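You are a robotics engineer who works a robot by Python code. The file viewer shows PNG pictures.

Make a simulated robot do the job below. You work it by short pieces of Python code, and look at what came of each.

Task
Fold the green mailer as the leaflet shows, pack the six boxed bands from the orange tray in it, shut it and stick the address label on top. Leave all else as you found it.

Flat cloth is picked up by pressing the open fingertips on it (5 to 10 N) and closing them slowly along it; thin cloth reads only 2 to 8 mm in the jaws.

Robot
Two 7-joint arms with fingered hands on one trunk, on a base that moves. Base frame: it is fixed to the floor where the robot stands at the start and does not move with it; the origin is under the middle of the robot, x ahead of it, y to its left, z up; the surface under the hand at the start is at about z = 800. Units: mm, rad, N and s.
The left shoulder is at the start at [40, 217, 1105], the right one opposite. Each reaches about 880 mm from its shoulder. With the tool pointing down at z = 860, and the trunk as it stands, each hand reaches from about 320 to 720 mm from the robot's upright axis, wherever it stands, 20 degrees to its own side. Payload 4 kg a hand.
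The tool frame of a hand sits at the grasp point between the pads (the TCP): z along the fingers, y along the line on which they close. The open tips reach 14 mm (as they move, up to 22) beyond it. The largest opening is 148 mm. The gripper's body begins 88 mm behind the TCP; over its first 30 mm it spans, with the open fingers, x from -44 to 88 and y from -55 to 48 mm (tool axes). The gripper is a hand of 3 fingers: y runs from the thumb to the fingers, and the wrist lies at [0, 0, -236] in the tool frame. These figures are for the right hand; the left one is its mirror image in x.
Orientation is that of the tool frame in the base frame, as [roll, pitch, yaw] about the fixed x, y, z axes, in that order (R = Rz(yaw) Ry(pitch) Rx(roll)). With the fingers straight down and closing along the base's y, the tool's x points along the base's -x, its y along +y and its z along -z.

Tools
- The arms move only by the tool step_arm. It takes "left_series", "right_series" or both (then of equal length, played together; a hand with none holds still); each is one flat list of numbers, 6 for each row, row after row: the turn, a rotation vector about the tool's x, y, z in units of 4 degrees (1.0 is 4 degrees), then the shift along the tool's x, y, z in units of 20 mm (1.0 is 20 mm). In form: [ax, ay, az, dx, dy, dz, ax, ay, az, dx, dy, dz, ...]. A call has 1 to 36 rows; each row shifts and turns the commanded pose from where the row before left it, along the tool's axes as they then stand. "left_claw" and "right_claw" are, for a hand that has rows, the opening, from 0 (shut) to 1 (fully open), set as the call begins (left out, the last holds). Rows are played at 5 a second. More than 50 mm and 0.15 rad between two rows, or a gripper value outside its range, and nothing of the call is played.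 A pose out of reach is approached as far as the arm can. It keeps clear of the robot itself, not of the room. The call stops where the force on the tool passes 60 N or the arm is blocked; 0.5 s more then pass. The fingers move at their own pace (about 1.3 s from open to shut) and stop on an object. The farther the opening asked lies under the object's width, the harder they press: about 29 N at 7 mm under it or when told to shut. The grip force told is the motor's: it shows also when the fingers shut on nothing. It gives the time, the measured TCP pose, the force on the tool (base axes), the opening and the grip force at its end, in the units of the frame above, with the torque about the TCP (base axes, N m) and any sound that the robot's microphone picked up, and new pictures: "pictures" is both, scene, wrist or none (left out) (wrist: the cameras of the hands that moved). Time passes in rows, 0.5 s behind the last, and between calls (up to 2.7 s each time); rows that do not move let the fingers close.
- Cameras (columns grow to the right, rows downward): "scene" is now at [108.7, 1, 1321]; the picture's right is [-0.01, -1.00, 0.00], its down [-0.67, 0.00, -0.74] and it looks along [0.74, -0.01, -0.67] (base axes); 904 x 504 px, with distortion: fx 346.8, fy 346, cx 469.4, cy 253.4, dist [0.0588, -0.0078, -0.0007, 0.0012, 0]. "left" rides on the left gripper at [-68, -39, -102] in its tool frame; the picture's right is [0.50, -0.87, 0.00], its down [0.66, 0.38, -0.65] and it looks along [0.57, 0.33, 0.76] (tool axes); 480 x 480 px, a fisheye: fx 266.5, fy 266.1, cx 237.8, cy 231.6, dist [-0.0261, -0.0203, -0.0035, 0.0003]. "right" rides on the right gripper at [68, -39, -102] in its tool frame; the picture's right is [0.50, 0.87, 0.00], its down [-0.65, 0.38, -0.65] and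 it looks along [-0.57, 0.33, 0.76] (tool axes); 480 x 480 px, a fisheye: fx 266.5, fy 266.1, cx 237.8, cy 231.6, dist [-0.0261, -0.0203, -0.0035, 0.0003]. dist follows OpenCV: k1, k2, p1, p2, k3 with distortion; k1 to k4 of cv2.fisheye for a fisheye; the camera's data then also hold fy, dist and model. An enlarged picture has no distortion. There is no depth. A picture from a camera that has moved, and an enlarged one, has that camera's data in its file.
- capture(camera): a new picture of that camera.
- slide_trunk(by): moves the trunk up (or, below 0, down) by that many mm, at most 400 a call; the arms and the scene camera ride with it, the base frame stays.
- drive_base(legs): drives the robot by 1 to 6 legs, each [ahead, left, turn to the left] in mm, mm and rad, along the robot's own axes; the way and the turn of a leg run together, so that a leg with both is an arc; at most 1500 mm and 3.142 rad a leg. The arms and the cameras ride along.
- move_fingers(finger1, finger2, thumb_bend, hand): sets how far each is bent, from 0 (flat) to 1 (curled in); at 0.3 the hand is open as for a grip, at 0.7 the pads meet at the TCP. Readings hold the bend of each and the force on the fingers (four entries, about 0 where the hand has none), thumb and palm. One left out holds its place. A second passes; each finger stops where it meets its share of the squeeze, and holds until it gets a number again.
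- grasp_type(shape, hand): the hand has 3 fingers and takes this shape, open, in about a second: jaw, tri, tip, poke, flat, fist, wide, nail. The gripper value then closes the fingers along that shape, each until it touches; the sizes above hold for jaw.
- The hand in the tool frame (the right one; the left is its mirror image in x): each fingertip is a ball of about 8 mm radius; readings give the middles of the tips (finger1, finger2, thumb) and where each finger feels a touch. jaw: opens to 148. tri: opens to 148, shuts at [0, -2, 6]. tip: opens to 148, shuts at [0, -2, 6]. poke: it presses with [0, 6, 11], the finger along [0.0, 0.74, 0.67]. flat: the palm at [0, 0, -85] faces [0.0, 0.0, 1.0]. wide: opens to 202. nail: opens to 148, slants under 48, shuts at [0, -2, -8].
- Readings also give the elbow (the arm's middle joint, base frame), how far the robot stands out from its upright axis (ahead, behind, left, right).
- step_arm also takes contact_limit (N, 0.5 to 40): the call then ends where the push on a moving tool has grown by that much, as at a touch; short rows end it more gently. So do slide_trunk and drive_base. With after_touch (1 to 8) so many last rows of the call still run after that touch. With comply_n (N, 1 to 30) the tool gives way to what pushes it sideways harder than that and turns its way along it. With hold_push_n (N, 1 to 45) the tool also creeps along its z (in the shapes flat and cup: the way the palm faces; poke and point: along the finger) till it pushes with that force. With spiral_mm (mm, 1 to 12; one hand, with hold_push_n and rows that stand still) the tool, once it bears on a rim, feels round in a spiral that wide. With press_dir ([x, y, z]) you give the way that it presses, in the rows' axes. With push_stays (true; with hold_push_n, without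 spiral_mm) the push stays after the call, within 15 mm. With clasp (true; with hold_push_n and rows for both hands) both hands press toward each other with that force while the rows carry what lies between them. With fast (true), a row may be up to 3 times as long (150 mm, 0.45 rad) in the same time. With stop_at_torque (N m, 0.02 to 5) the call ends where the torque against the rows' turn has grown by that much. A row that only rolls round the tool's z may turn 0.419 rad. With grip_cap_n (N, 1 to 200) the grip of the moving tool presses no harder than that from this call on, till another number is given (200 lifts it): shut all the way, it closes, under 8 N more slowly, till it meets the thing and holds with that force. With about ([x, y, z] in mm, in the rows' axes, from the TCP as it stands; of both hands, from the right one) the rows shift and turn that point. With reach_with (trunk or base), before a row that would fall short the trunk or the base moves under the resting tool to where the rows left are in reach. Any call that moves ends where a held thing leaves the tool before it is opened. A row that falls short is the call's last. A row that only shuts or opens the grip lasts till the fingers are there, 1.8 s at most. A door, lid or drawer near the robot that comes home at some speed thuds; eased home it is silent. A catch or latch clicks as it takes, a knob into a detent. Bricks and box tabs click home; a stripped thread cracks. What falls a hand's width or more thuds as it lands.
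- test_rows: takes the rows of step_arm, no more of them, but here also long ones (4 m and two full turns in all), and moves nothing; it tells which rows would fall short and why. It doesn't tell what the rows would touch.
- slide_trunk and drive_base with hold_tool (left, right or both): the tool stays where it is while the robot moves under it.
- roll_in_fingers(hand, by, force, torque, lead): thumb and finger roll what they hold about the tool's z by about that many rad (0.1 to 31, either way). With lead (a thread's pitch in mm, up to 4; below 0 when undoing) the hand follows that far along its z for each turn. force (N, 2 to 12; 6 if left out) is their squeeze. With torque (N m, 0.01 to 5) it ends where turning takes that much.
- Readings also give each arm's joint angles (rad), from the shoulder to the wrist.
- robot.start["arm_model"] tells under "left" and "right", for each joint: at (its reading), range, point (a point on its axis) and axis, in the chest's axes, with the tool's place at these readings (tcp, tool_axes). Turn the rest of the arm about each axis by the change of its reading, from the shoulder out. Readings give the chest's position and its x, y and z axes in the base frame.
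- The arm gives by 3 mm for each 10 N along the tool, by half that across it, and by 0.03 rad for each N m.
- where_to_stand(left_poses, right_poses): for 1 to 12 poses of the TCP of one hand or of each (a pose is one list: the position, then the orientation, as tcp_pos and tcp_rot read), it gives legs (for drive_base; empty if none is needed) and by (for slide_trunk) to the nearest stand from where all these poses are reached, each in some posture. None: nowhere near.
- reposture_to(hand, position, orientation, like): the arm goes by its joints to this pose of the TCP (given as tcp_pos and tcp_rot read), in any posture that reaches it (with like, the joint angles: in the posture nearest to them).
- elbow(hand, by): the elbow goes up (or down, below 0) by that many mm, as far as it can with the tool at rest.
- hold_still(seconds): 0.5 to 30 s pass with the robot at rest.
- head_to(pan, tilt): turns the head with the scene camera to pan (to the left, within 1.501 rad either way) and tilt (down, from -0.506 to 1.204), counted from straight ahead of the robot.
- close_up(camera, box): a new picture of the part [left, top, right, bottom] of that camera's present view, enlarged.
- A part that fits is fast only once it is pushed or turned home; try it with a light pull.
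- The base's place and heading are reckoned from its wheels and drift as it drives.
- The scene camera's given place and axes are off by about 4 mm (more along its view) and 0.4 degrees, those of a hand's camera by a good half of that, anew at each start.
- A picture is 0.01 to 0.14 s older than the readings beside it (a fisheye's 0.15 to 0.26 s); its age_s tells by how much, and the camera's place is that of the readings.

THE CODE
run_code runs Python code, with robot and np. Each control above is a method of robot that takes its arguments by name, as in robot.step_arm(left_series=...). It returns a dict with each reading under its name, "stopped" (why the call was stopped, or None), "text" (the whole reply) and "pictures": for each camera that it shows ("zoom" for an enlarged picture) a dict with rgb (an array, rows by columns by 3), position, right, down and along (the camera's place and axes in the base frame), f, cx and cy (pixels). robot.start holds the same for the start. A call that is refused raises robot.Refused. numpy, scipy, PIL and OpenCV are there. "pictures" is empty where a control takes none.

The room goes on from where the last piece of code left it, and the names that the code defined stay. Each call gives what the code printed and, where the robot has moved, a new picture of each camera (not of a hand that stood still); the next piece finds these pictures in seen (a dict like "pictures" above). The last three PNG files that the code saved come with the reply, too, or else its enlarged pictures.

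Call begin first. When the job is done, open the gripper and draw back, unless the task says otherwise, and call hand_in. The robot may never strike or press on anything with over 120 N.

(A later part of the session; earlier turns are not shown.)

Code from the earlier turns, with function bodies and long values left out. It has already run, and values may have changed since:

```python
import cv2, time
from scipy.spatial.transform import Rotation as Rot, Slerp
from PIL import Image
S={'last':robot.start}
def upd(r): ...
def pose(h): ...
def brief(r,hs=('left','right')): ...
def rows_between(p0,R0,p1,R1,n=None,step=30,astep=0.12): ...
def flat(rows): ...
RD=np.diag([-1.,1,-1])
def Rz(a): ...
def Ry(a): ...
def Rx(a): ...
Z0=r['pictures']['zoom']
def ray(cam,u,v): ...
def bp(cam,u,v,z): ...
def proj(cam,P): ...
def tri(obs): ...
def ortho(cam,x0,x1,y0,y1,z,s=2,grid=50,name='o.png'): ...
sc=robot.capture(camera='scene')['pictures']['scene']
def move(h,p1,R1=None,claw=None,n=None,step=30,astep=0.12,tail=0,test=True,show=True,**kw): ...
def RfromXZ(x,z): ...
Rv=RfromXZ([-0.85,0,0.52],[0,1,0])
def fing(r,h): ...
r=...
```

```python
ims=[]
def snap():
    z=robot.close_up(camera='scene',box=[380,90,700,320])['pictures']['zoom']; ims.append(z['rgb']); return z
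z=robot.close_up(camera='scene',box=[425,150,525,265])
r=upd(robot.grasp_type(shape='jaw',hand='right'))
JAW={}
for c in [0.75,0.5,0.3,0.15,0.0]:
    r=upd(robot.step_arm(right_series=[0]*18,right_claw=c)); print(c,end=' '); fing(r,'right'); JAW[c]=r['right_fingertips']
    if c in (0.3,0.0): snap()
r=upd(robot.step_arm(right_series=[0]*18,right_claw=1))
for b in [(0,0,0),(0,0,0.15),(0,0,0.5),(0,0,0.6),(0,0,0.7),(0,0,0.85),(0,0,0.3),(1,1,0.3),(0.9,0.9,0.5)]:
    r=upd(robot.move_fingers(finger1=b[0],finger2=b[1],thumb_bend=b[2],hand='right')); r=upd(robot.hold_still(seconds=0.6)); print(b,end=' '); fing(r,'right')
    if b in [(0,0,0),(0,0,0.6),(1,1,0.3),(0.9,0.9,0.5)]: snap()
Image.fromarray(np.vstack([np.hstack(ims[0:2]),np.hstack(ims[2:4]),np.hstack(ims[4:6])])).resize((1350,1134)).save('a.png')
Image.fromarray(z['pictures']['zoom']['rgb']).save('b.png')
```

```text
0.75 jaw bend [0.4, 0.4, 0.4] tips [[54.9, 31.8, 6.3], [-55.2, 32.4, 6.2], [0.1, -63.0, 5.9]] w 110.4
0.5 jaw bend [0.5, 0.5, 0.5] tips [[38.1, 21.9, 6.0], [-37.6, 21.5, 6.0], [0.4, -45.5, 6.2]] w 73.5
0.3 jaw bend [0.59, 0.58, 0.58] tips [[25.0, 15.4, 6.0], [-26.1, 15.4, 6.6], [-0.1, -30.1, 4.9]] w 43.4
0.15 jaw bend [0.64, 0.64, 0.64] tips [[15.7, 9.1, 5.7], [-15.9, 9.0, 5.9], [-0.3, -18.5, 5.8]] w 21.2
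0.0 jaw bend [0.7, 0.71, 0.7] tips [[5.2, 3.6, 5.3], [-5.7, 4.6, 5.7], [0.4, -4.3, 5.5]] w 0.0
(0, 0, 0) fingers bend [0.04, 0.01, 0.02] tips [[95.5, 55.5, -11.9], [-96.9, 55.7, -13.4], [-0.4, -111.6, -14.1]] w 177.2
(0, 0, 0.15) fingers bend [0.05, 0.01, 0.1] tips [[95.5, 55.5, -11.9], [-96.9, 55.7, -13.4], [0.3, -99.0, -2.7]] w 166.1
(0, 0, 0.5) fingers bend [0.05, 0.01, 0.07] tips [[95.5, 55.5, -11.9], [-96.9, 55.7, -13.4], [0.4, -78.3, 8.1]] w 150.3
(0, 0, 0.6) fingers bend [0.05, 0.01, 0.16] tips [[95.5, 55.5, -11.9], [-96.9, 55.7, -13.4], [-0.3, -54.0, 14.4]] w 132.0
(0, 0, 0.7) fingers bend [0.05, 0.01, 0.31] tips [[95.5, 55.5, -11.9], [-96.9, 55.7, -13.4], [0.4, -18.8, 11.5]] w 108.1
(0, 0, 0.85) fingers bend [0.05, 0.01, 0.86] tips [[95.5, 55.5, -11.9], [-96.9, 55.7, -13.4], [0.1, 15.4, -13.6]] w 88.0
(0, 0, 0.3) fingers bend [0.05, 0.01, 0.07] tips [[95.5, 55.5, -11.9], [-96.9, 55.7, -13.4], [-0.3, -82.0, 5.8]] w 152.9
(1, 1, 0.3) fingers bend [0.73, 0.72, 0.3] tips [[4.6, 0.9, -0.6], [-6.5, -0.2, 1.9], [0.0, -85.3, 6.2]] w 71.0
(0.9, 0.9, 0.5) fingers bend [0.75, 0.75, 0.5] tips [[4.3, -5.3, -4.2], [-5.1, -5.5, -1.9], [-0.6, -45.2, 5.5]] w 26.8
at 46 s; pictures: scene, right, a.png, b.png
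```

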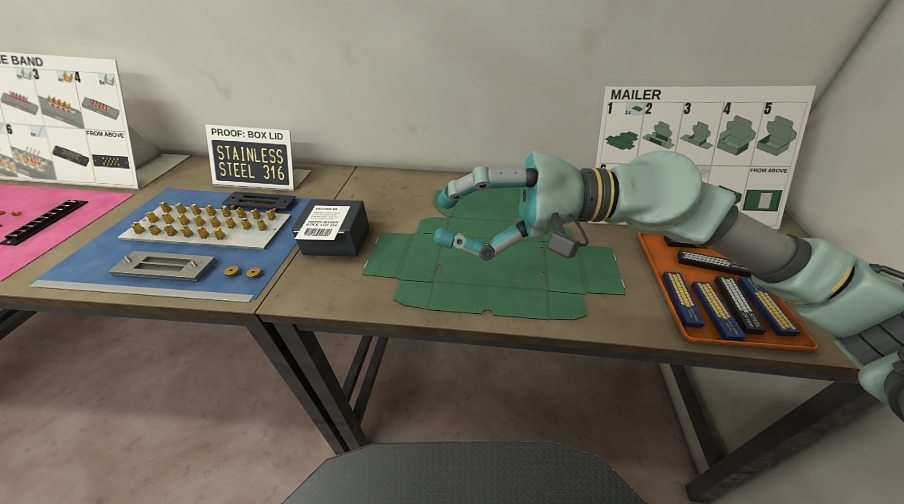

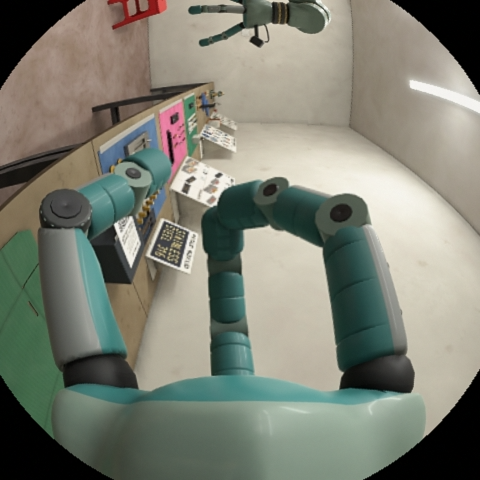

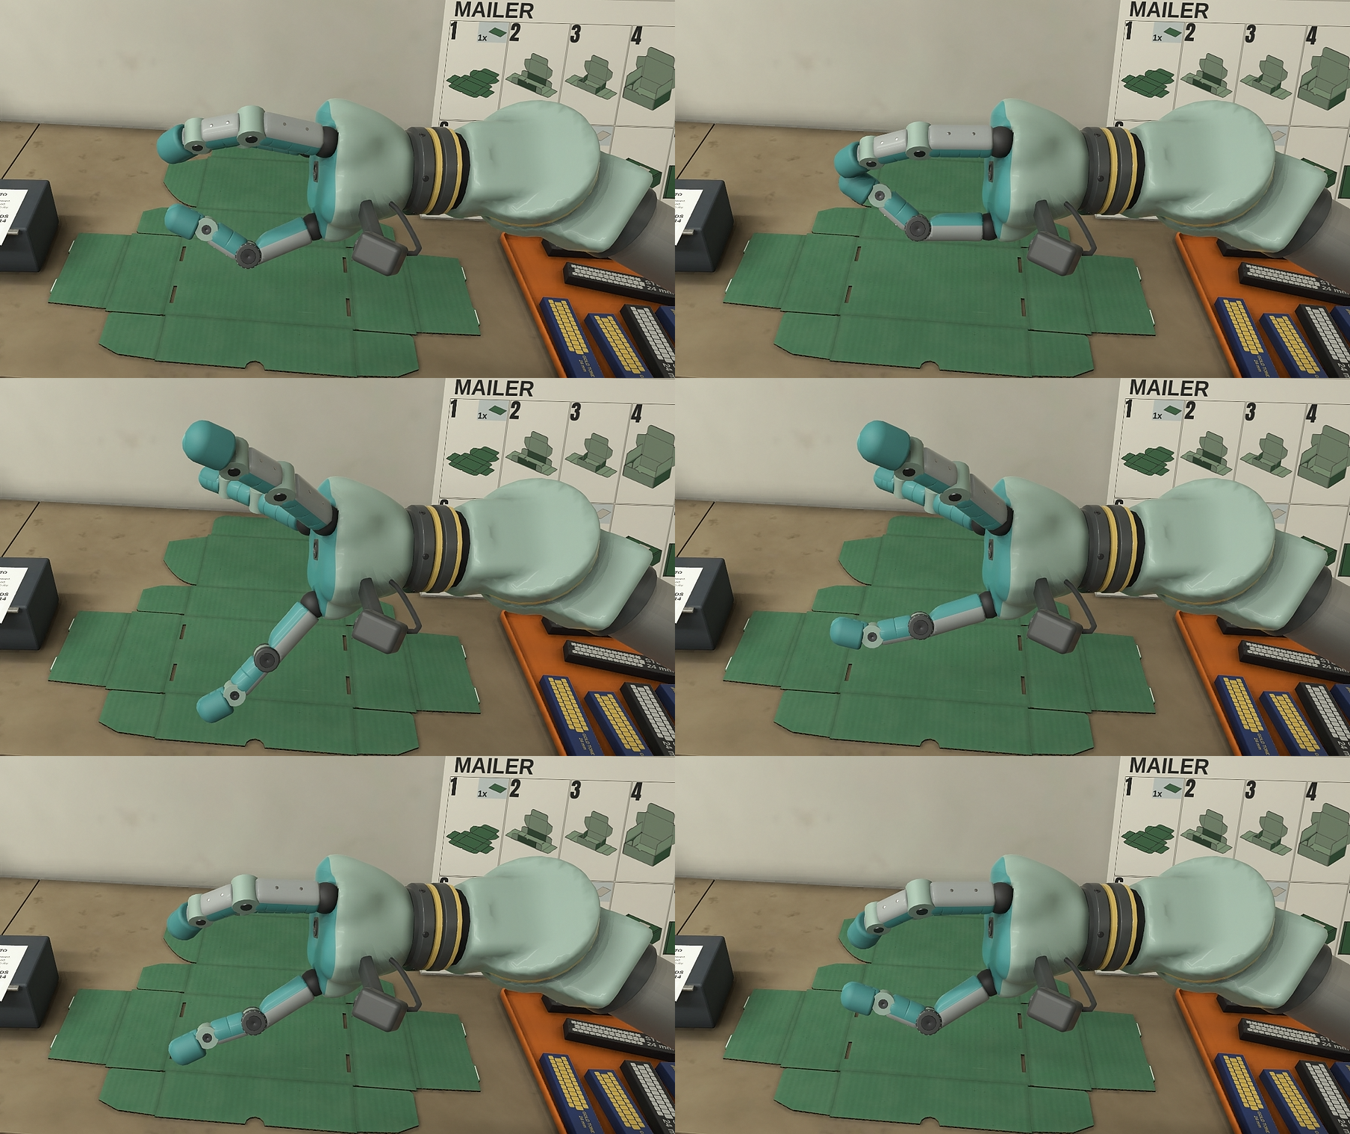

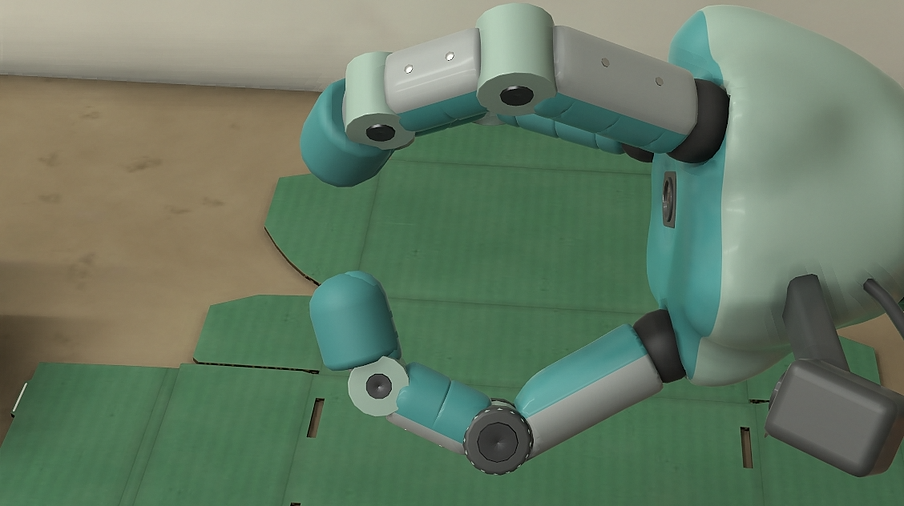

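```python
r=upd(robot.grasp_type(shape='jaw',hand='right'))
r=move('right',[400,-250,1020],RD)
r=upd(robot.head_to(pan=0,tilt=1.2)); H1=r['pictures']['scene']; Image.fromarray(H1['rgb']).save('a.png')
r=upd(robot.head_to(pan=-1.2,tilt=0.6)); H2=r['pictures']['scene']; Image.fromarray(H2['rgb']).save('b.png')
r=upd(robot.head_to(pan=0,tilt=0.8))
```

```text
t 50.1 stopped: None
  right pos [ 402.  -249.3 1022.2] rot [3.135, -0.001, -3.139] F [0.  0.5 0.6] w 147.7 gf 0.1 ff [0.0, 0.0, 0.0, 0.1, 0.1, 0.0]
at 55 s; pictures: scene, right, a.png, b.png
```

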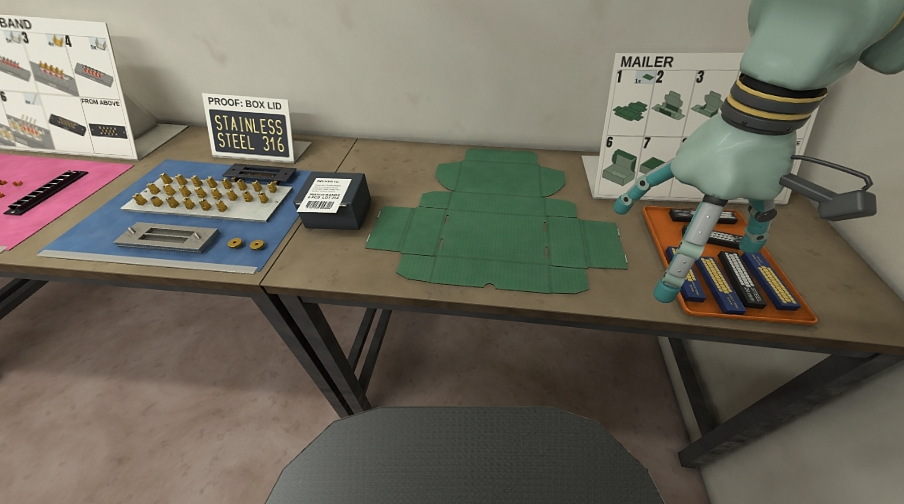

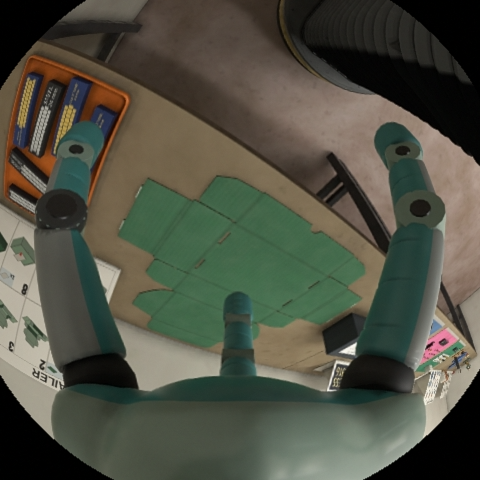

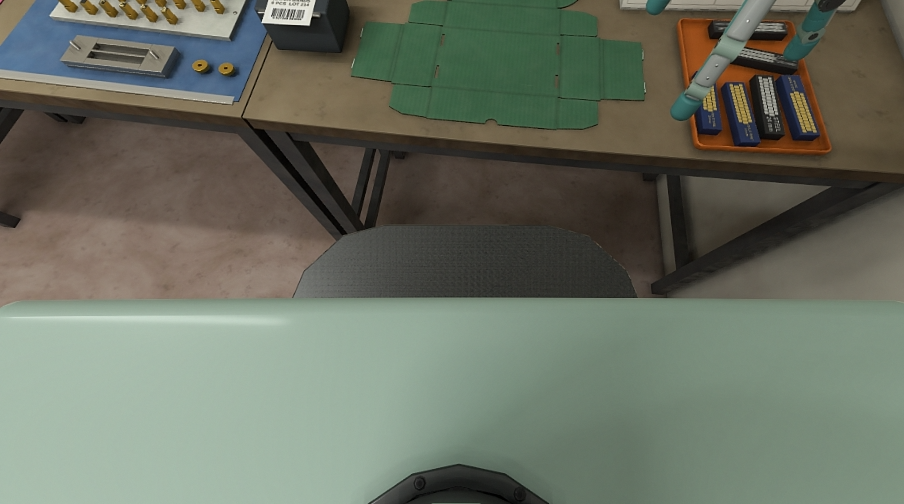

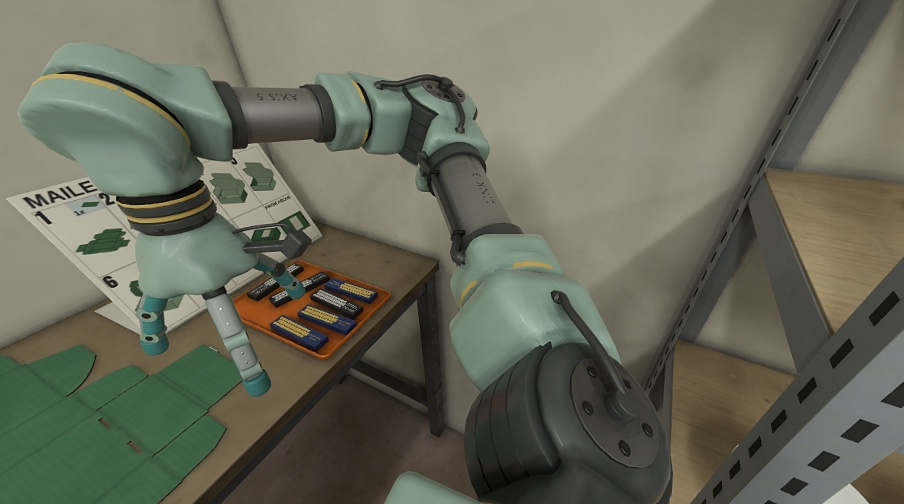

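```python
r=upd(robot.drive_base(legs=[[105,-20,-0.105]])); print(r['text'])
```

```text
t: 57.1
left_tcp_pos: [433.0, 470.9, 1027.6]
left_tcp_rot: [-3.141, -0.002, 3.035]
left_ft_force: [0.5, 0.3, -0.1]
left_wrist_torque: [-0.01, 0.0, 0.01]
left_grip_width: 148.3
left_finger_force: 0.1
left_shape: jaw
left_bend: [0.3, 0.3, 0.3]
left_finger forces: [0.0, 0.0, 0.1, 0.0, 0.0, 0.1]
left_fingertips: [[-70.6, 40.6, 5.9], [71.6, 40.9, 6.6], [-0.6, -81.5, 6.2]]
left_joint angles: [0.635, 1.869, -0.339, 1.93, -2.014, 2.213, -2.101]
left_elbow: [165.1, 538.4, 1201.8]
right_tcp_pos: [473.1, -316.2, 1021.6]
right_tcp_rot: [3.139, 0.003, 3.036]
right_ft_force: [0.9, 0.5, 0.3]
right_wrist_torque: [-0.03, -0.03, 0.0]
right_grip_width: 147.7
right_finger_force: 0.0
right_shape: jaw
right_bend: [0.3, 0.3, 0.3]
right_finger forces: [0.0, 0.0, 0.2, 0.1, 0.1, 0.0]
right_fingertips: [[70.8, 40.9, 6.3], [-70.8, 41.4, 5.8], [-0.1, -82.5, 5.9]]
right_joint angles: [2.058, 0.923, -1.672, 2.058, -1.881, 2.072, 2.011]
right_elbow: [307.6, -542.1, 1217.6]
trunk travel left (down, up): [-273.0, 232.0]
robot x, y, heading: [98.4, -26.1, -0.108]
stands out: [483.0, 276.0, 639.0, 555.0]
chest position: [104.6, -25.3, 1101.9]
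chest axes: [[0.9943, -0.1062, -0.0022], [0.1062, 0.9943, -0.0009], [0.0023, 0.0007, 1.0]]
head pan, tilt: [0.0, 0.801]
at 57 s; pictures: scene, right, left
```

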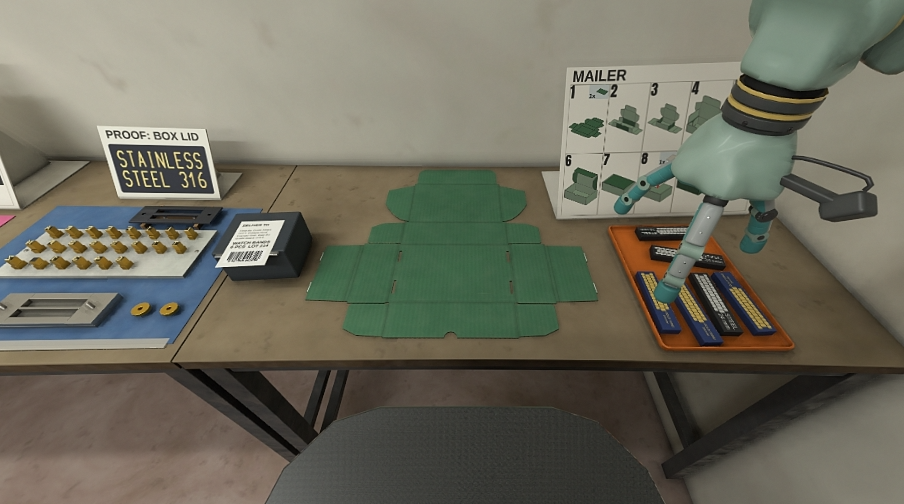

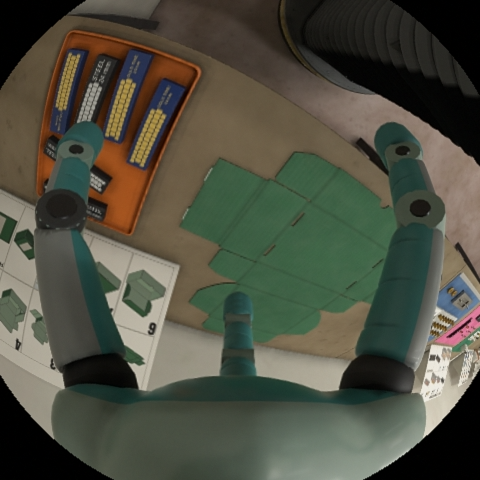

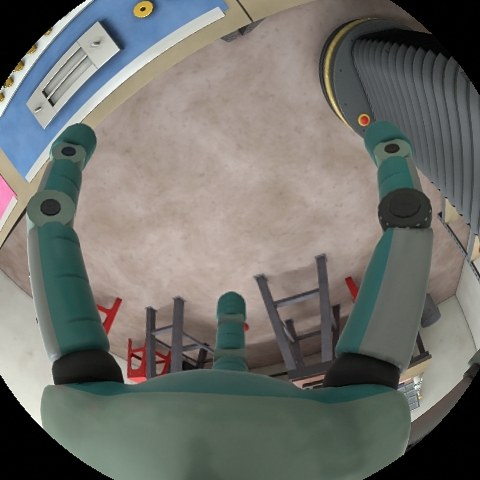

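```python
W_R=Rz(np.degrees(-0.108)); W_o=np.array([98.4,-26.1,0])
def toW(p): return W_R.T@(np.array(p,float)-W_o)
def toB(p): return W_R@np.array(p,float)+W_o
def camW(c):
    if c.get('W'): return c
    d=dict(c); d['position']=toW(c['position'])
    for k in ('right','down','along'): d[k]=W_R.T@np.array(c[k])
    d['W']=True; return d
def pose(h):
    r=S['last']; return toW(r[h+'_tcp_pos']), W_R.T@Rot.from_euler('xyz',r[h+'_tcp_rot']).as_matrix()
def force(h): return W_R.T@np.array(S['last'][h+'_ft_force'])
def tips(h):
    p,R=pose(h); return p+np.array(S['last'][h+'_fingertips'])@R.T
def brief(r,hs=('left','right')):
    print('t',r.get('t'),'stopped:',r.get('stopped'))
    for h in hs:
        p,R=pose(h)
        print('  %s p'%h[0].upper(),p.round(1),'z',R[:,2],'y',R[:,1],'F',force(h).round(1),'w',r[h+'_grip_width'],'gf',r[h+'_finger_force'],'ff',r.get(h+'_finger forces'))
    known=('t:','left_','right_','trunk travel','robot x','stands out','chest ','head pan','right joints allow','left joints allow')
    for l in r['text'].split('\n'):
        if not l.startswith(known) or 'touch' in l: print('   >>',l)
def cap(c='scene'): return camW(robot.capture(camera=c)['pictures'][c])
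def zoom(box,c='scene'): return camW(robot.close_up(camera=c,box=[int(b) for b in box])['pictures']['zoom'])
def zoomat(P,half=80,c='scene'):
    cam=cap(c);u,v=proj(cam,P)[0];H,Wd=cam['rgb'].shape[:2];hv=half*H/Wd
    u=min(max(u,half),Wd-half-1);v=min(max(v,hv),H-hv-1)
    return zoom([u-half,v-hv,u+half,v+hv],c)
def path_rows(h,wps,step=30,astep=0.12,start=None):
    p,R=pose(h) if start is None else start; rows=[]
    for w in wps:
        p1=np.array(w[0],float);R1=w[1] if len(w)>1 and w[1] is not None else R; n=w[2] if len(w)>2 else None
        rows+=rows_between(p,R,p1,R1,n,step,astep); p,R=p1,R1
    return rows
def go(left=None,right=None,lc=None,rc=None,step=30,astep=0.12,tail=0,test=True,show=True,dry=False,**kw):
    ser={}
    if left is not None: ser['left']=path_rows('left',left,step,astep)
    if right is not None: ser['right']=path_rows('right',right,step,astep)
    n=max(len(v) for v in ser.values())+tail
    for h in ser: ser[h]+=[[0]*6]*(n-len(ser[h]))
    r=None
    for i in range(0,n,36):
        a={h+'_series':flat(v[i:i+36]) for h,v in ser.items()}
        if test:
            t=robot.test_rows(**a)['text']
            if dry: print(t); return None
            if 'short' in t: raise RuntimeError('TEST: '+t)
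        if lc is not None: a['left_claw']=lc
        if rc is not None: a['right_claw']=rc
        r=upd(robot.step_arm(**a,**kw))
        if r['stopped']: break
    if show: brief(r,tuple(ser))
    return r
def mv(h,p,R=None,claw=None,n=None,**kw):
    return go(**{h:[(p,R,n)],h[0]+'c':claw},**kw)
def rel(h,d,claw=None,n=None,**kw): return mv(h,pose(h)[0]+np.array(d,float),None,claw,n,**kw)
def shape(h,s): return upd(robot.grasp_type(shape=s,hand=h))
def still(s=0.6): return upd(robot.hold_still(seconds=s))
sc=cap(); ortho(sc,300,1000,-600,400,800,1.1,100,'o.png')
shape('right','poke')
r=mv('right',[415,-240,880],RD)
```

```text
t 60.3 stopped: None
  R p [ 415.9 -240.9  879.4] z [ 0.  0. -1.] y [-0.  1.  0.] F [-0.2  0.1 -0.1] w 0.3 gf 0.0 ff [0.0, 0.0, 0.1, 0.0, 0.0, 0.1]
at 60 s; pictures: scene, right, o.png
```

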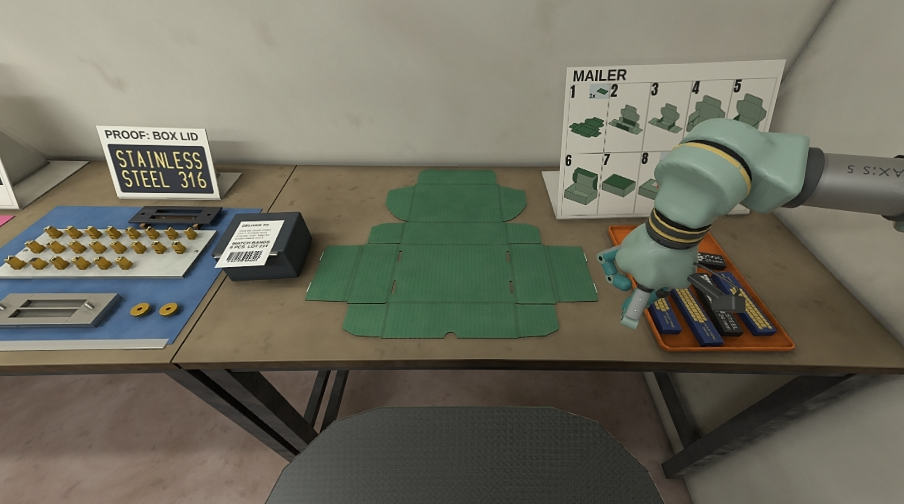

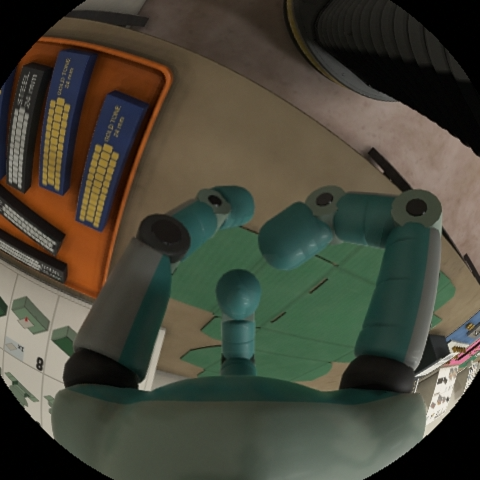

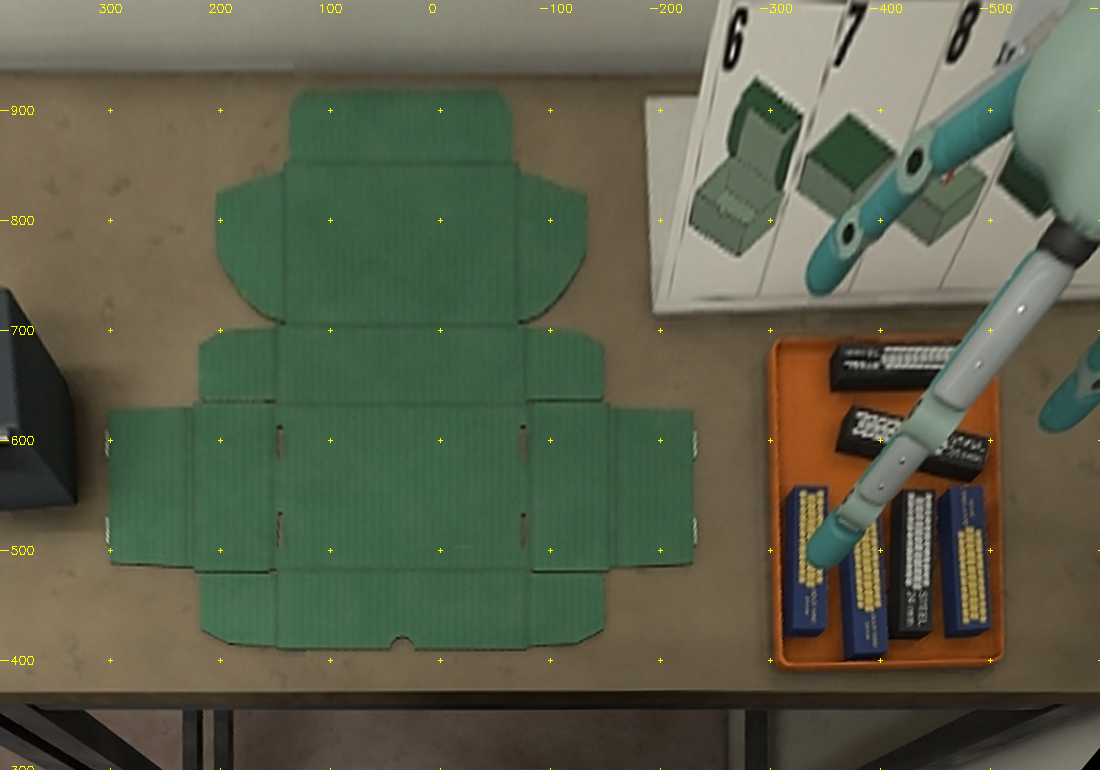

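```python
mv('right',[425,-215,830],RD)
r=mv('right',[425,-215,795],RD,n=18,contact_limit=3)
r=still(1.0); brief(r,('right',)); print(tips('right'),r['right_fingertips'])
print(r['text'])
rel('right',[0,0,20])
mv('right',[520,-190,830],RD)
r=mv('right',[520,-190,795],RD,n=18,contact_limit=3)
r=still(1.0); brief(r,('right',)); print(tips('right'))
z=zoomat(tips('right')[2],60)
```

```text
t 61.2 stopped: None
  R p [ 423.5 -213.2  830.9] z [ 0.  0. -1.] y [0.01 1.   0.  ] F [-0.2  0.7 -0.3] w 0.3 gf 0.0 ff [0.1, 0.1, 0.1, 0.0, 0.0, 0.0]
t 63.8 stopped: stopped in row 10 (right hand): the force on the tool changed by as much as was asked; the commanded pose now lies on the row's line, as far along as the tool got
  R p [ 424.3 -215.1  815.6] z [-0.  0. -1.] y [-0.  1.  0.] F [-0.  -0.7  2.9] w 0.3 gf 0.1 ff [0.0, 0.0, 0.0, 0.0, 1.8, 0.0]
   >> right_touch: [-, -, [-0.3, 1.8, 14.5]]
   >> stopped in row 10 (right hand): the force on the tool changed by as much as was asked; the commanded pose now lies on the row's line, as far along as the tool got
t 64.8 stopped: None
  R p [ 424.2 -214.9  815.6] z [-0.  0. -1.] y [-0.  1.  0.] F [ 0.1 -0.5  1. ] w 0.3 gf 0.0 ff [0.1, 0.0, 0.0, 0.0, 1.3, 0.1]
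   >> right_touch: [-, -, [-1.1, 0.6, 15.1]]
[[ 407.74 -205.93  846.93]
 [ 440.64 -204.92  847.9 ]
 [ 424.53 -215.01  810.1 ]] [[16.5, 9.1, -31.3], [-16.4, 10.0, -32.3], [-0.3, -0.1, 5.5]]
t: 64.8
left_tcp_pos: [434.8, 471.1, 1027.0]
left_tcp_rot: [-3.141, -0.003, 3.035]
left_ft_force: [0.2, -0.3, -0.7]
left_mean force: [0.07, 0.09, 0.06]
left_wrist_torque: [0.02, 0.01, 0.01]
left_grip_width: 148.3
left_finger_force: 0.1
left_shape: jaw
left_bend: [0.3, 0.3, 0.3]
left_finger forces: [0.0, 0.0, 0.0, 0.0, 0.0, 0.0]
left_fingertips: [[-70.6, 40.6, 5.9], [71.6, 40.9, 6.6], [-0.6, -81.5, 6.2]]
left_joint angles: [0.635, 1.869, -0.342, 1.932, -2.012, 2.21, -2.1]
left_elbow: [166.0, 540.2, 1199.7]
right_tcp_pos: [497.0, -285.5, 815.6]
right_tcp_rot: [3.14, -0.001, 3.037]
right_ft_force: [0.0, -0.5, 1.0]
right_mean force: [-0.02, -0.76, 1.99]
right_wrist_torque: [-0.02, -0.01, 0.0]
right_grip_width: 0.3
right_finger_force: 0.0
right_shape: poke
right_bend: [0.78, 0.78, 0.89]
right_finger forces: [0.1, 0.0, 0.0, 0.0, 1.3, 0.1]
right_fingertips: [[16.5, 9.1, -31.3], [-16.4, 10.0, -32.3], [-0.3, -0.1, 5.5]]
right_touch: [-, -, [-1.1, 0.6, 15.1]]
right_joint angles: [1.587, 0.841, -1.772, 2.096, -2.166, 1.677, 2.321]
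right_elbow: [357.3, -527.2, 1099.0]
trunk travel left (down, up): [-274.0, 232.0]
robot x, y, heading: [98.4, -26.1, -0.108]
stands out: [494.0, 276.0, 639.0, 537.0]
chest position: [104.4, -24.8, 1102.0]
chest axes: [[0.9943, -0.1062, -0.0029], [0.1062, 0.9943, -0.001], [0.003, 0.0007, 1.0]]
head pan, tilt: [0.0, 0.801]
t 65.5 stopped: None
  R p [ 425.7 -213.8  835.3] z [-0.  0. -1.] y [-0.  1.  0.] F [-1.7 -0.7 -0.3] w 0.3 gf 0.0 ff [0.0, 0.0, 0.0, 0.0, 0.0, 0.1]
t 66.8 stopped: None
  R p [ 518.  -193.3  829.3] z [-0. -0. -1.] y [ 0.01  1.   -0.  ] F [ 0.6 -0.2  0.1] w 0.3 gf 0.0 ff [0.0, 0.0, 0.1, 0.0, 0.1, 0.1]
t 69.1 stopped: stopped in row 9 (right hand): the force on the tool changed by as much as was asked; the commanded pose now lies on the row's line, as far along as the tool got
  R p [ 519.  -191.3  819.2] z [ 0. -0. -1.] y [ 0.01  1.   -0.  ] F [-0.1  0.7  0. ] w 0.3 gf 0.0 ff [0.0, 0.1, 0.1, 0.0, 0.3, 0.0]
   >> right_touch: [-, -, [1.7, 2.2, 15.6]]
   >> stopped in row 9 (right hand): the force on the tool changed by as much as was asked; the commanded pose now lies on the row's line, as far along as the tool got
t 70.1 stopped: None
  R p [ 521.1 -190.4  817.6] z [ 0. -0. -1.] y [-0.  1. -0.] F [-0.  -0.8  0.9] w 0.3 gf 0.1 ff [0.0, 0.1, 0.0, 0.0, 1.4, 0.0]
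   >> right_touch: [-, -, [1.3, 1.2, 13.8]]
[[ 504.47 -181.35  848.85]
 [ 537.36 -180.34  849.92]
 [ 521.38 -190.55  812.1 ]]
at 70 s; pictures: scene, right, 093_zoom.png
```

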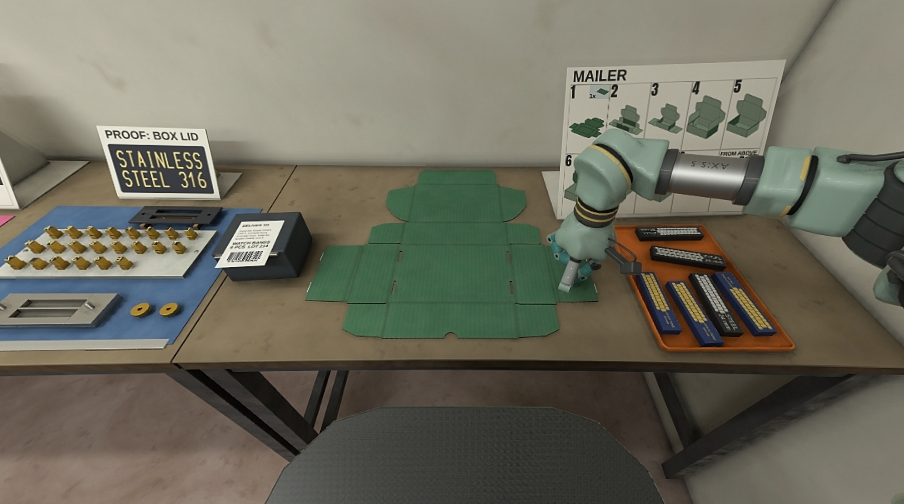

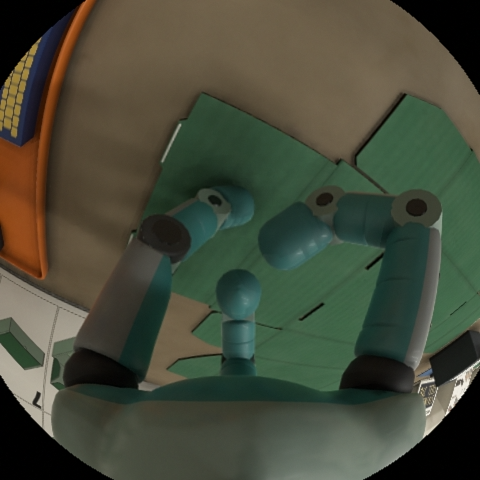

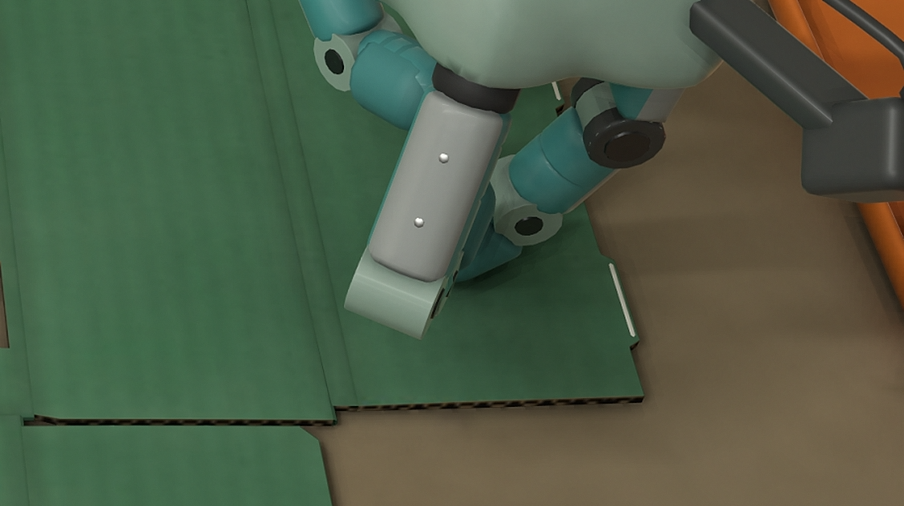

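```python
rel('right',[0,0,60],show=False)
mv('right',[400,-330,960],RD)
za=zoom([290,225,470,345]); zb=zoom([440,225,620,345]); zc=zoom([360,160,550,260])
ortho(za,390,720,20,320,803,3,50,'a.png'); ortho(zb,390,720,-250,50,803,3,50,'b.png'); ortho(zc,620,940,-170,240,803,2.5,50,'c.png')
```

```text
t 73.0 stopped: None
  R p [ 402.1 -329.   959.7] z [-0.  0. -1.] y [0. 1. 0.] F [-0.5  0.6 -0.5] w 0.3 gf 0.0 ff [0.0, 0.0, 0.0, 0.0, 0.0, 0.0]
at 73 s; pictures: scene, right, a.png, b.png, c.png
```

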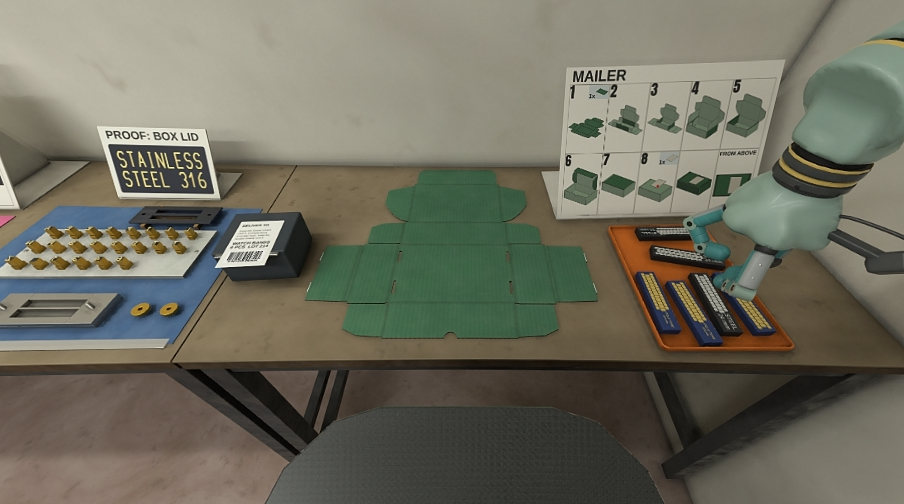

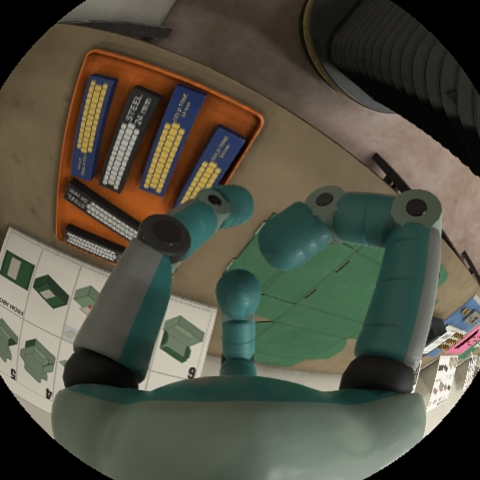

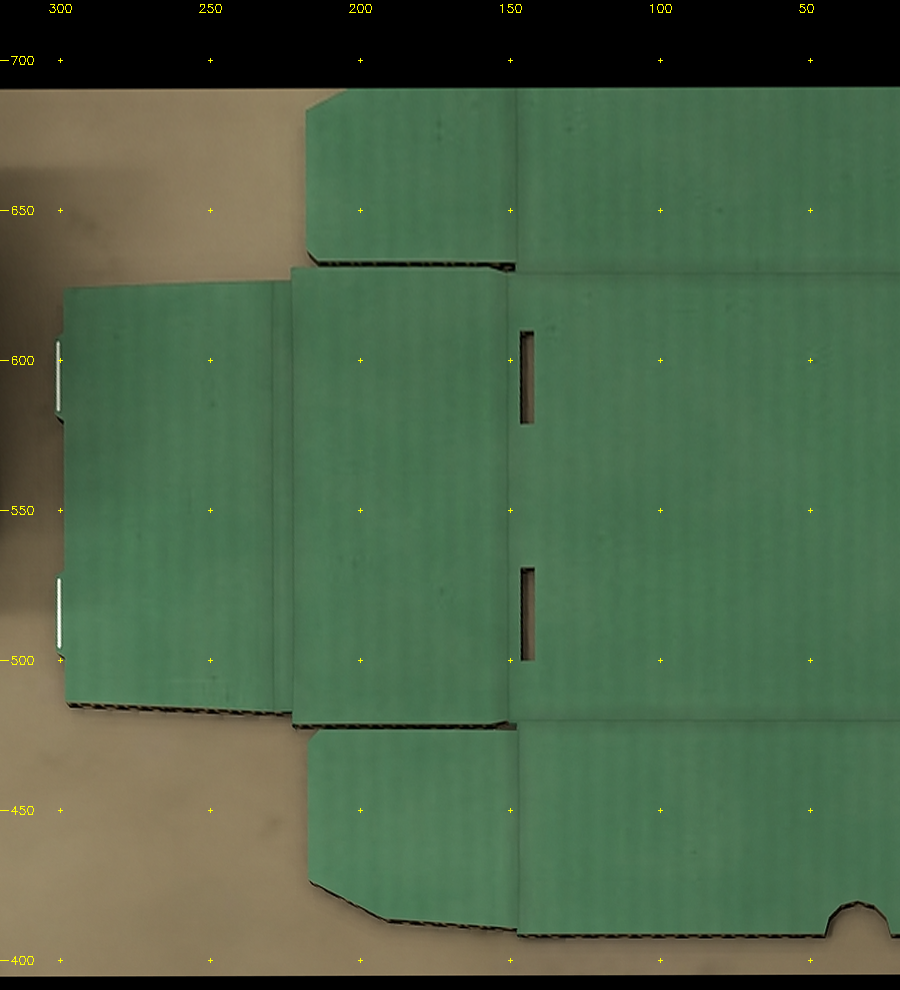

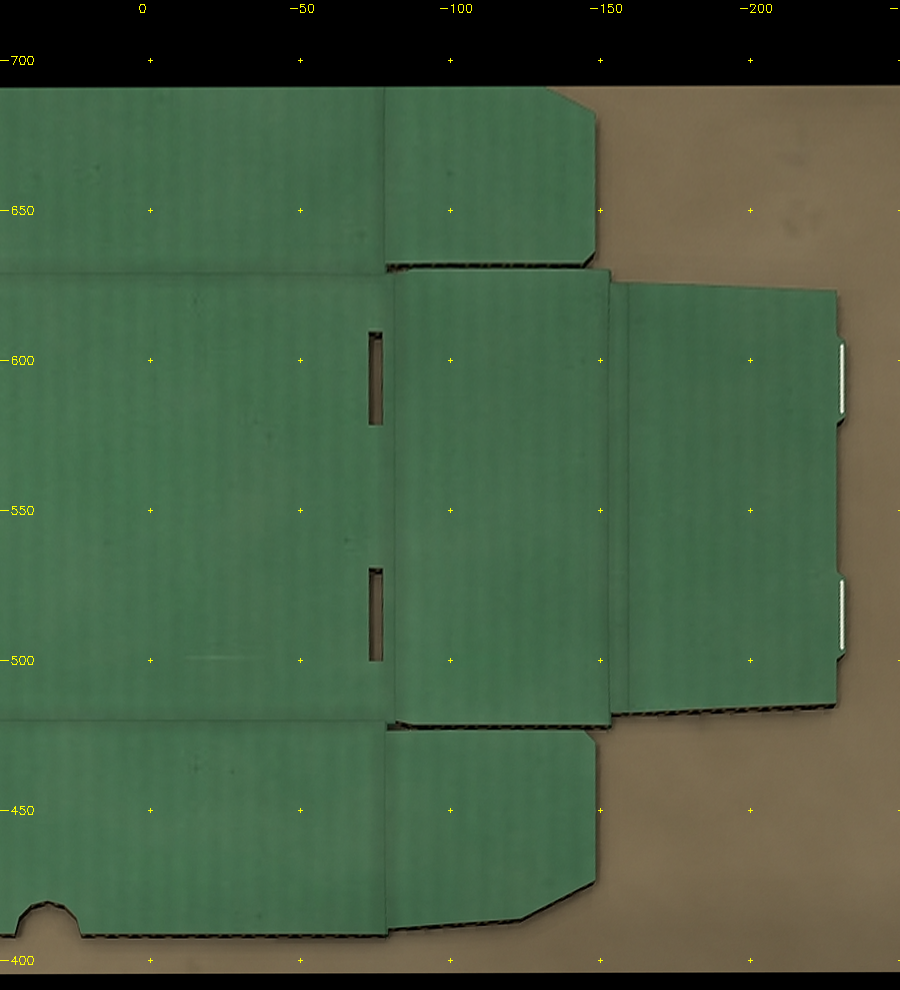

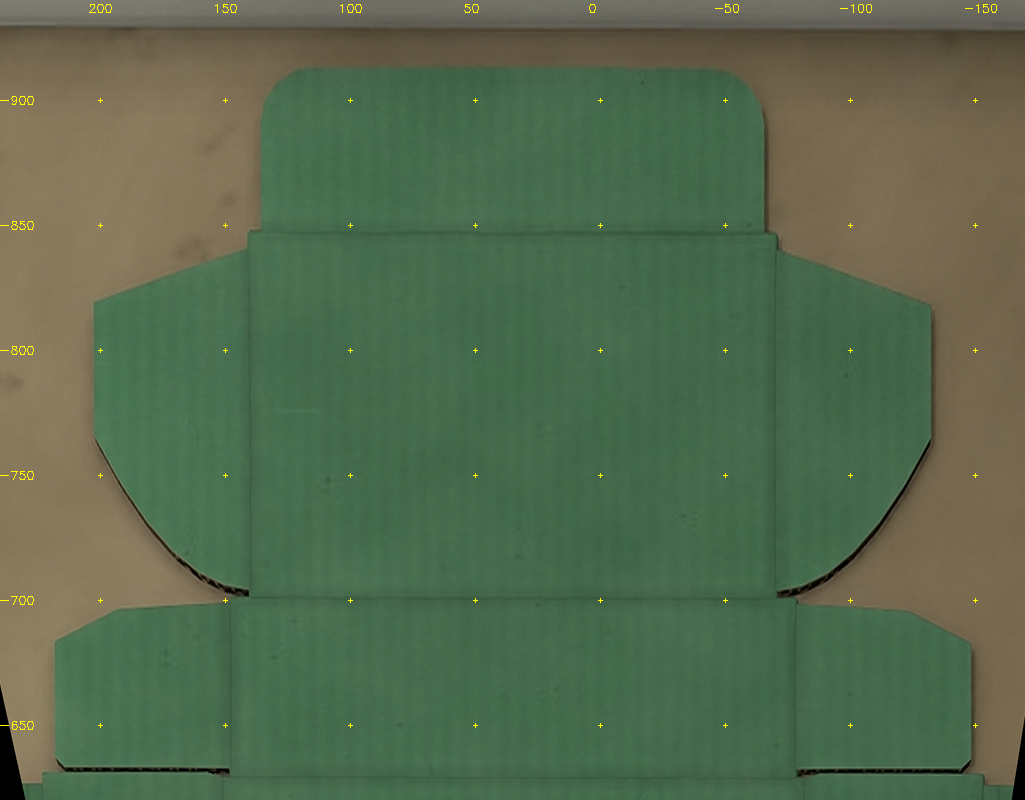

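```python
TZ=801.0
shape('right','nail')
r=mv('right',[390,-120,900],Rz(30)@RD,claw=0.3,tail=4); fing(r,'right')
for yaw in (0,-60,60):
    print(yaw); go(left=[([520,200,960],Rz(yaw)@RD),([590,110,830],None)],dry=True)
r=go(left=[([520,200,960],RD),([590,110,840],None)],lc=0.35); print(r['left_joint angles'],r['text'].split('left joints')[1][:60])
```

```text
t 76.6 stopped: None
  R p [ 387.3 -120.6  902.3] z [-0.   -0.01 -1.  ] y [-0.5   0.86 -0.  ] F [ 0.2  0.6 -0.1] w 46.7 gf 0.0 ff [0.0, 0.0, 0.1, 0.0, 0.1, 0.0]
nail bend [0.62, 0.62, 0.5] tips [[26.2, 14.9, -7.6], [-25.2, 15.5, -7.9], [0.5, -30.0, -7.8]] w 46.7
0
left hand would fall short: row 15, 16, 17, 18, 19, 20 (row 15: joint 1, 2 at its end (1 is at the shoulder); short by 7.0 mm and 0.0 rad; another posture of the arm reaches the last pose; with reach_with the robot looks for a place from which the rows are in reach)
left fingertips at the last pose, as now bent (base frame): [[771.0, 52.0, 825.0], [629.0, 68.0, 825.0], [687.0, -62.0, 825.0]]
-60
left hand would fall short: row 15, 16, 17, 18, 19, 20 (row 15: joint 1, 2 at its end (1 is at the shoulder); short by 7.0 mm and 0.0 rad; another posture of the arm reaches the last pose; with reach_with the robot looks for a place from which the rows are in reach)
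left fingertips at the last pose, as now bent (base frame): [[762.0, -29.0, 825.0], [704.0, 101.0, 825.0], [620.0, -14.0, 825.0]]
60
left hand would fall short: row 15, 16, 17, 18, 19, 20 (row 15: joint 1, 2 at its end (1 is at the shoulder); short by 6.0 mm and 0.0 rad; another posture of the arm reaches the last pose; with reach_with the robot looks for a place from which the rows are in reach)
left fingertips at the last pose, as now bent (base frame): [[704.0, 100.0, 825.0], [620.0, -14.0, 825.0], [761.0, -30.0, 826.0]]
Traceback (most recent call last):
  File "code14", line 7, in <module>
    r=go(left=[([520,200,960],RD),([590,110,840],None)],lc=0.35); print(r['left_joint angles'],r['text'].split('left joints')[1][:60])
  File "code11", line 47, in go
    if 'short' in t: raise RuntimeError('TEST: '+t)
                     ^^^^^^^^^^^^^^^^^^^^^^^^^^^^^^
RuntimeError: TEST: left hand would fall short: row 15, 16, 17, 18, 19, 20 (row 15: joint 1, 2 at its end (1 is at the shoulder); short by 6.0 mm and 0.0 rad; another posture of the arm reaches the last pose; with reach_with the robot looks for a place from which the rows are in reach)
left fingertips at the last pose, as now bent (base frame): [[771.0, 52.0, 835.0], [629.0, 68.0, 835.0], [687.0, -62.0, 835.0]]
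at 77 s; pictures: scene, right
```

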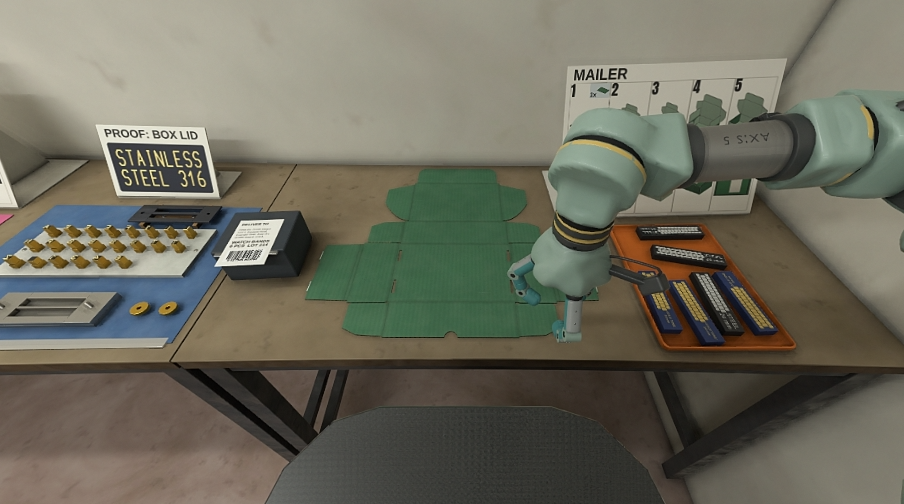

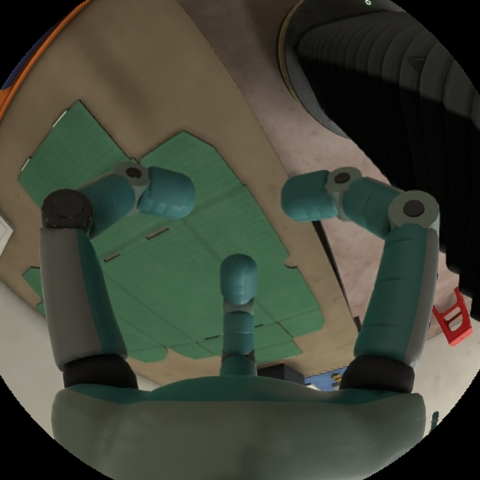

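```python
from scipy.optimize import least_squares
AM=robot.start['arm_model']
def fk(h,q,full=False):
    m=AM[h];R=np.eye(3);t=np.zeros(3);pts=[]
    for i in range(7):
        p=np.array(m['point'][i]);a=np.array(m['axis'][i]);a=a/np.linalg.norm(a)
        pts.append(R@p+t)
        Ri=Rot.from_rotvec(a*(q[i]-m['at'][i])).as_matrix()
        t=R@(p-Ri@p)+t;R=R@Ri
    P=R@np.array(m['tcp'])+t;Rt=R@np.array(m['tool_axes']).T
    c=toW(S['last']['chest position']);C=W_R.T@np.array(S['last']['chest axes']).T
    if full: return c+C@P,C@Rt,np.array(pts)@C.T+c
    return c+C@P,C@Rt
def jq(h): return np.array(S['last'][h+'_joint angles'])
for h in ('left','right'):
    print(fk(h,jq(h))[0],pose(h)[0],np.abs(fk(h,jq(h))[1]-pose(h)[1]).max())
def ik(h,p,R,q0,w=0.02):
    rg=np.array(AM[h]['range']);q0=np.clip(q0,rg[:,0]+0.02,rg[:,1]-0.02)
    def f(q):
        P,Rt=fk(h,q);return np.r_[(P-p)/100,Rot.from_matrix(Rt.T@R).as_rotvec(),w*(q-q0)]
    s=least_squares(f,q0,bounds=(rg[:,0]+0.01,rg[:,1]-0.01));e=f(s.x)
    return s.x,np.linalg.norm(e[:3])*100,np.linalg.norm(e[3:6]),np.min(np.minimum(s.x-rg[:,0],rg[:,1]-s.x))
rng=np.random.default_rng(0)
def iks(h,p,R,n=25):
    rg=np.array(AM[h]['range']);out=[]
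    for i in range(n):
        q,e,a,m=ik(h,np.array(p,float),R,rng.uniform(rg[:,0]*0.8+rg[:,1]*0.2,rg[:,0]*0.2+rg[:,1]*0.8),0.004)
        if e<1 and a<0.02: out.append((m,q))
    out.sort(key=lambda x:-x[0]);return out
for m,q in iks('left',[520,200,930],RD)[:10]: print(round(m,2),q,fk('left',q,True)[2][3])
print('right now',jq('right'))
for m,q in iks('right',[520,-200,930],Rz(180)@RD)[:10]: print(round(m,2),q,fk('right',q,True)[2][3])
```

```text
[ 275.91  531.09 1027.98] [ 280.91  530.87 1027.  ] 0.004102020507749046
[ 384.17 -121.32  902.22] [ 387.25 -120.56  902.3 ] 0.002080620116649155
0.78 [ 1.73  0.65 -1.61  1.66 -2.08  1.98 -1.21] [ 346.67  418.53 1149.11]
0.78 [ 1.73  0.65 -1.61  1.66 -2.09  1.98 -1.21] [ 346.69  418.54 1148.93]
0.74 [ 1.87  0.64 -1.82  1.66 -1.9   1.79 -1.14] [ 341.76  414.42 1183.71]
0.73 [ 1.7   0.66 -1.56  1.66 -2.14  2.03 -1.23] [ 347.89  418.65 1140.29]
0.64 [ 1.93  0.62 -1.92  1.66 -1.81  1.7  -1.12] [ 339.3   410.27 1200.4 ]
0.42 [ 2.06  0.57 -2.14  1.66 -1.61  1.51 -1.1 ] [ 333.63  395.43 1237.39]
0.41 [ 2.07  0.57 -2.15  1.66 -1.6   1.5  -1.1 ] [ 333.4   394.7  1238.81]
0.36 [ 2.1   0.55 -2.2   1.66 -1.55  1.45 -1.1 ] [ 332.01  389.86 1247.48]
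0.34 [ 2.11  0.54 -2.22  1.66 -1.53  1.44 -1.1 ] [ 331.45  387.78 1250.92]
0.18 [ 2.2   0.47 -2.39  1.66  2.5  -1.29  2.75] [ 326.91  367.73 1278.17]
right now [ 1.76  0.61 -1.67  2.2  -2.    1.8   2.06]
0.82 [ 1.77  0.67 -1.66  1.67 -2.04  1.93 -1.2 ] [ 343.73 -416.71 1156.84]
0.74 [ 1.87  0.66 -1.82  1.67 -1.9   1.79 -1.15] [ 340.   -413.07 1183.3 ]
0.67 [ 1.67  0.67 -1.51  1.67 -2.19  2.08 -1.27] [ 347.26 -416.98 1131.22]
0.67 [ 1.66  0.67 -1.5   1.67 -2.19  2.08 -1.27] [ 347.32 -416.95 1130.76]
0.65 [ 1.93  0.64 -1.92  1.67 -1.82  1.71 -1.13] [ 337.79 -409.35 1198.6 ]
0.45 [ 2.05  0.59 -2.12  1.67 -1.64  1.53 -1.11] [ 332.82 -396.65 1232.09]
0.45 [ 2.05  0.59 -2.12  1.67 -1.64  1.53 -1.11] [ 332.82 -396.64 1232.1 ]
0.38 [ 2.09  0.57 -2.19  1.67 -1.57  1.47 -1.1 ] [ 330.97 -390.31 1244.21]
0.37 [ 2.09  0.57 -2.19  1.67 -1.57  1.47 -1.1 ] [ 330.85 -389.85 1245.03]
0.2 [ 2.18  0.5  -2.36  1.67  2.48 -1.32  2.77] [ 326.54 -371.06 1272.52]
at 77 s; pictures: none, as the robot has not moved
```

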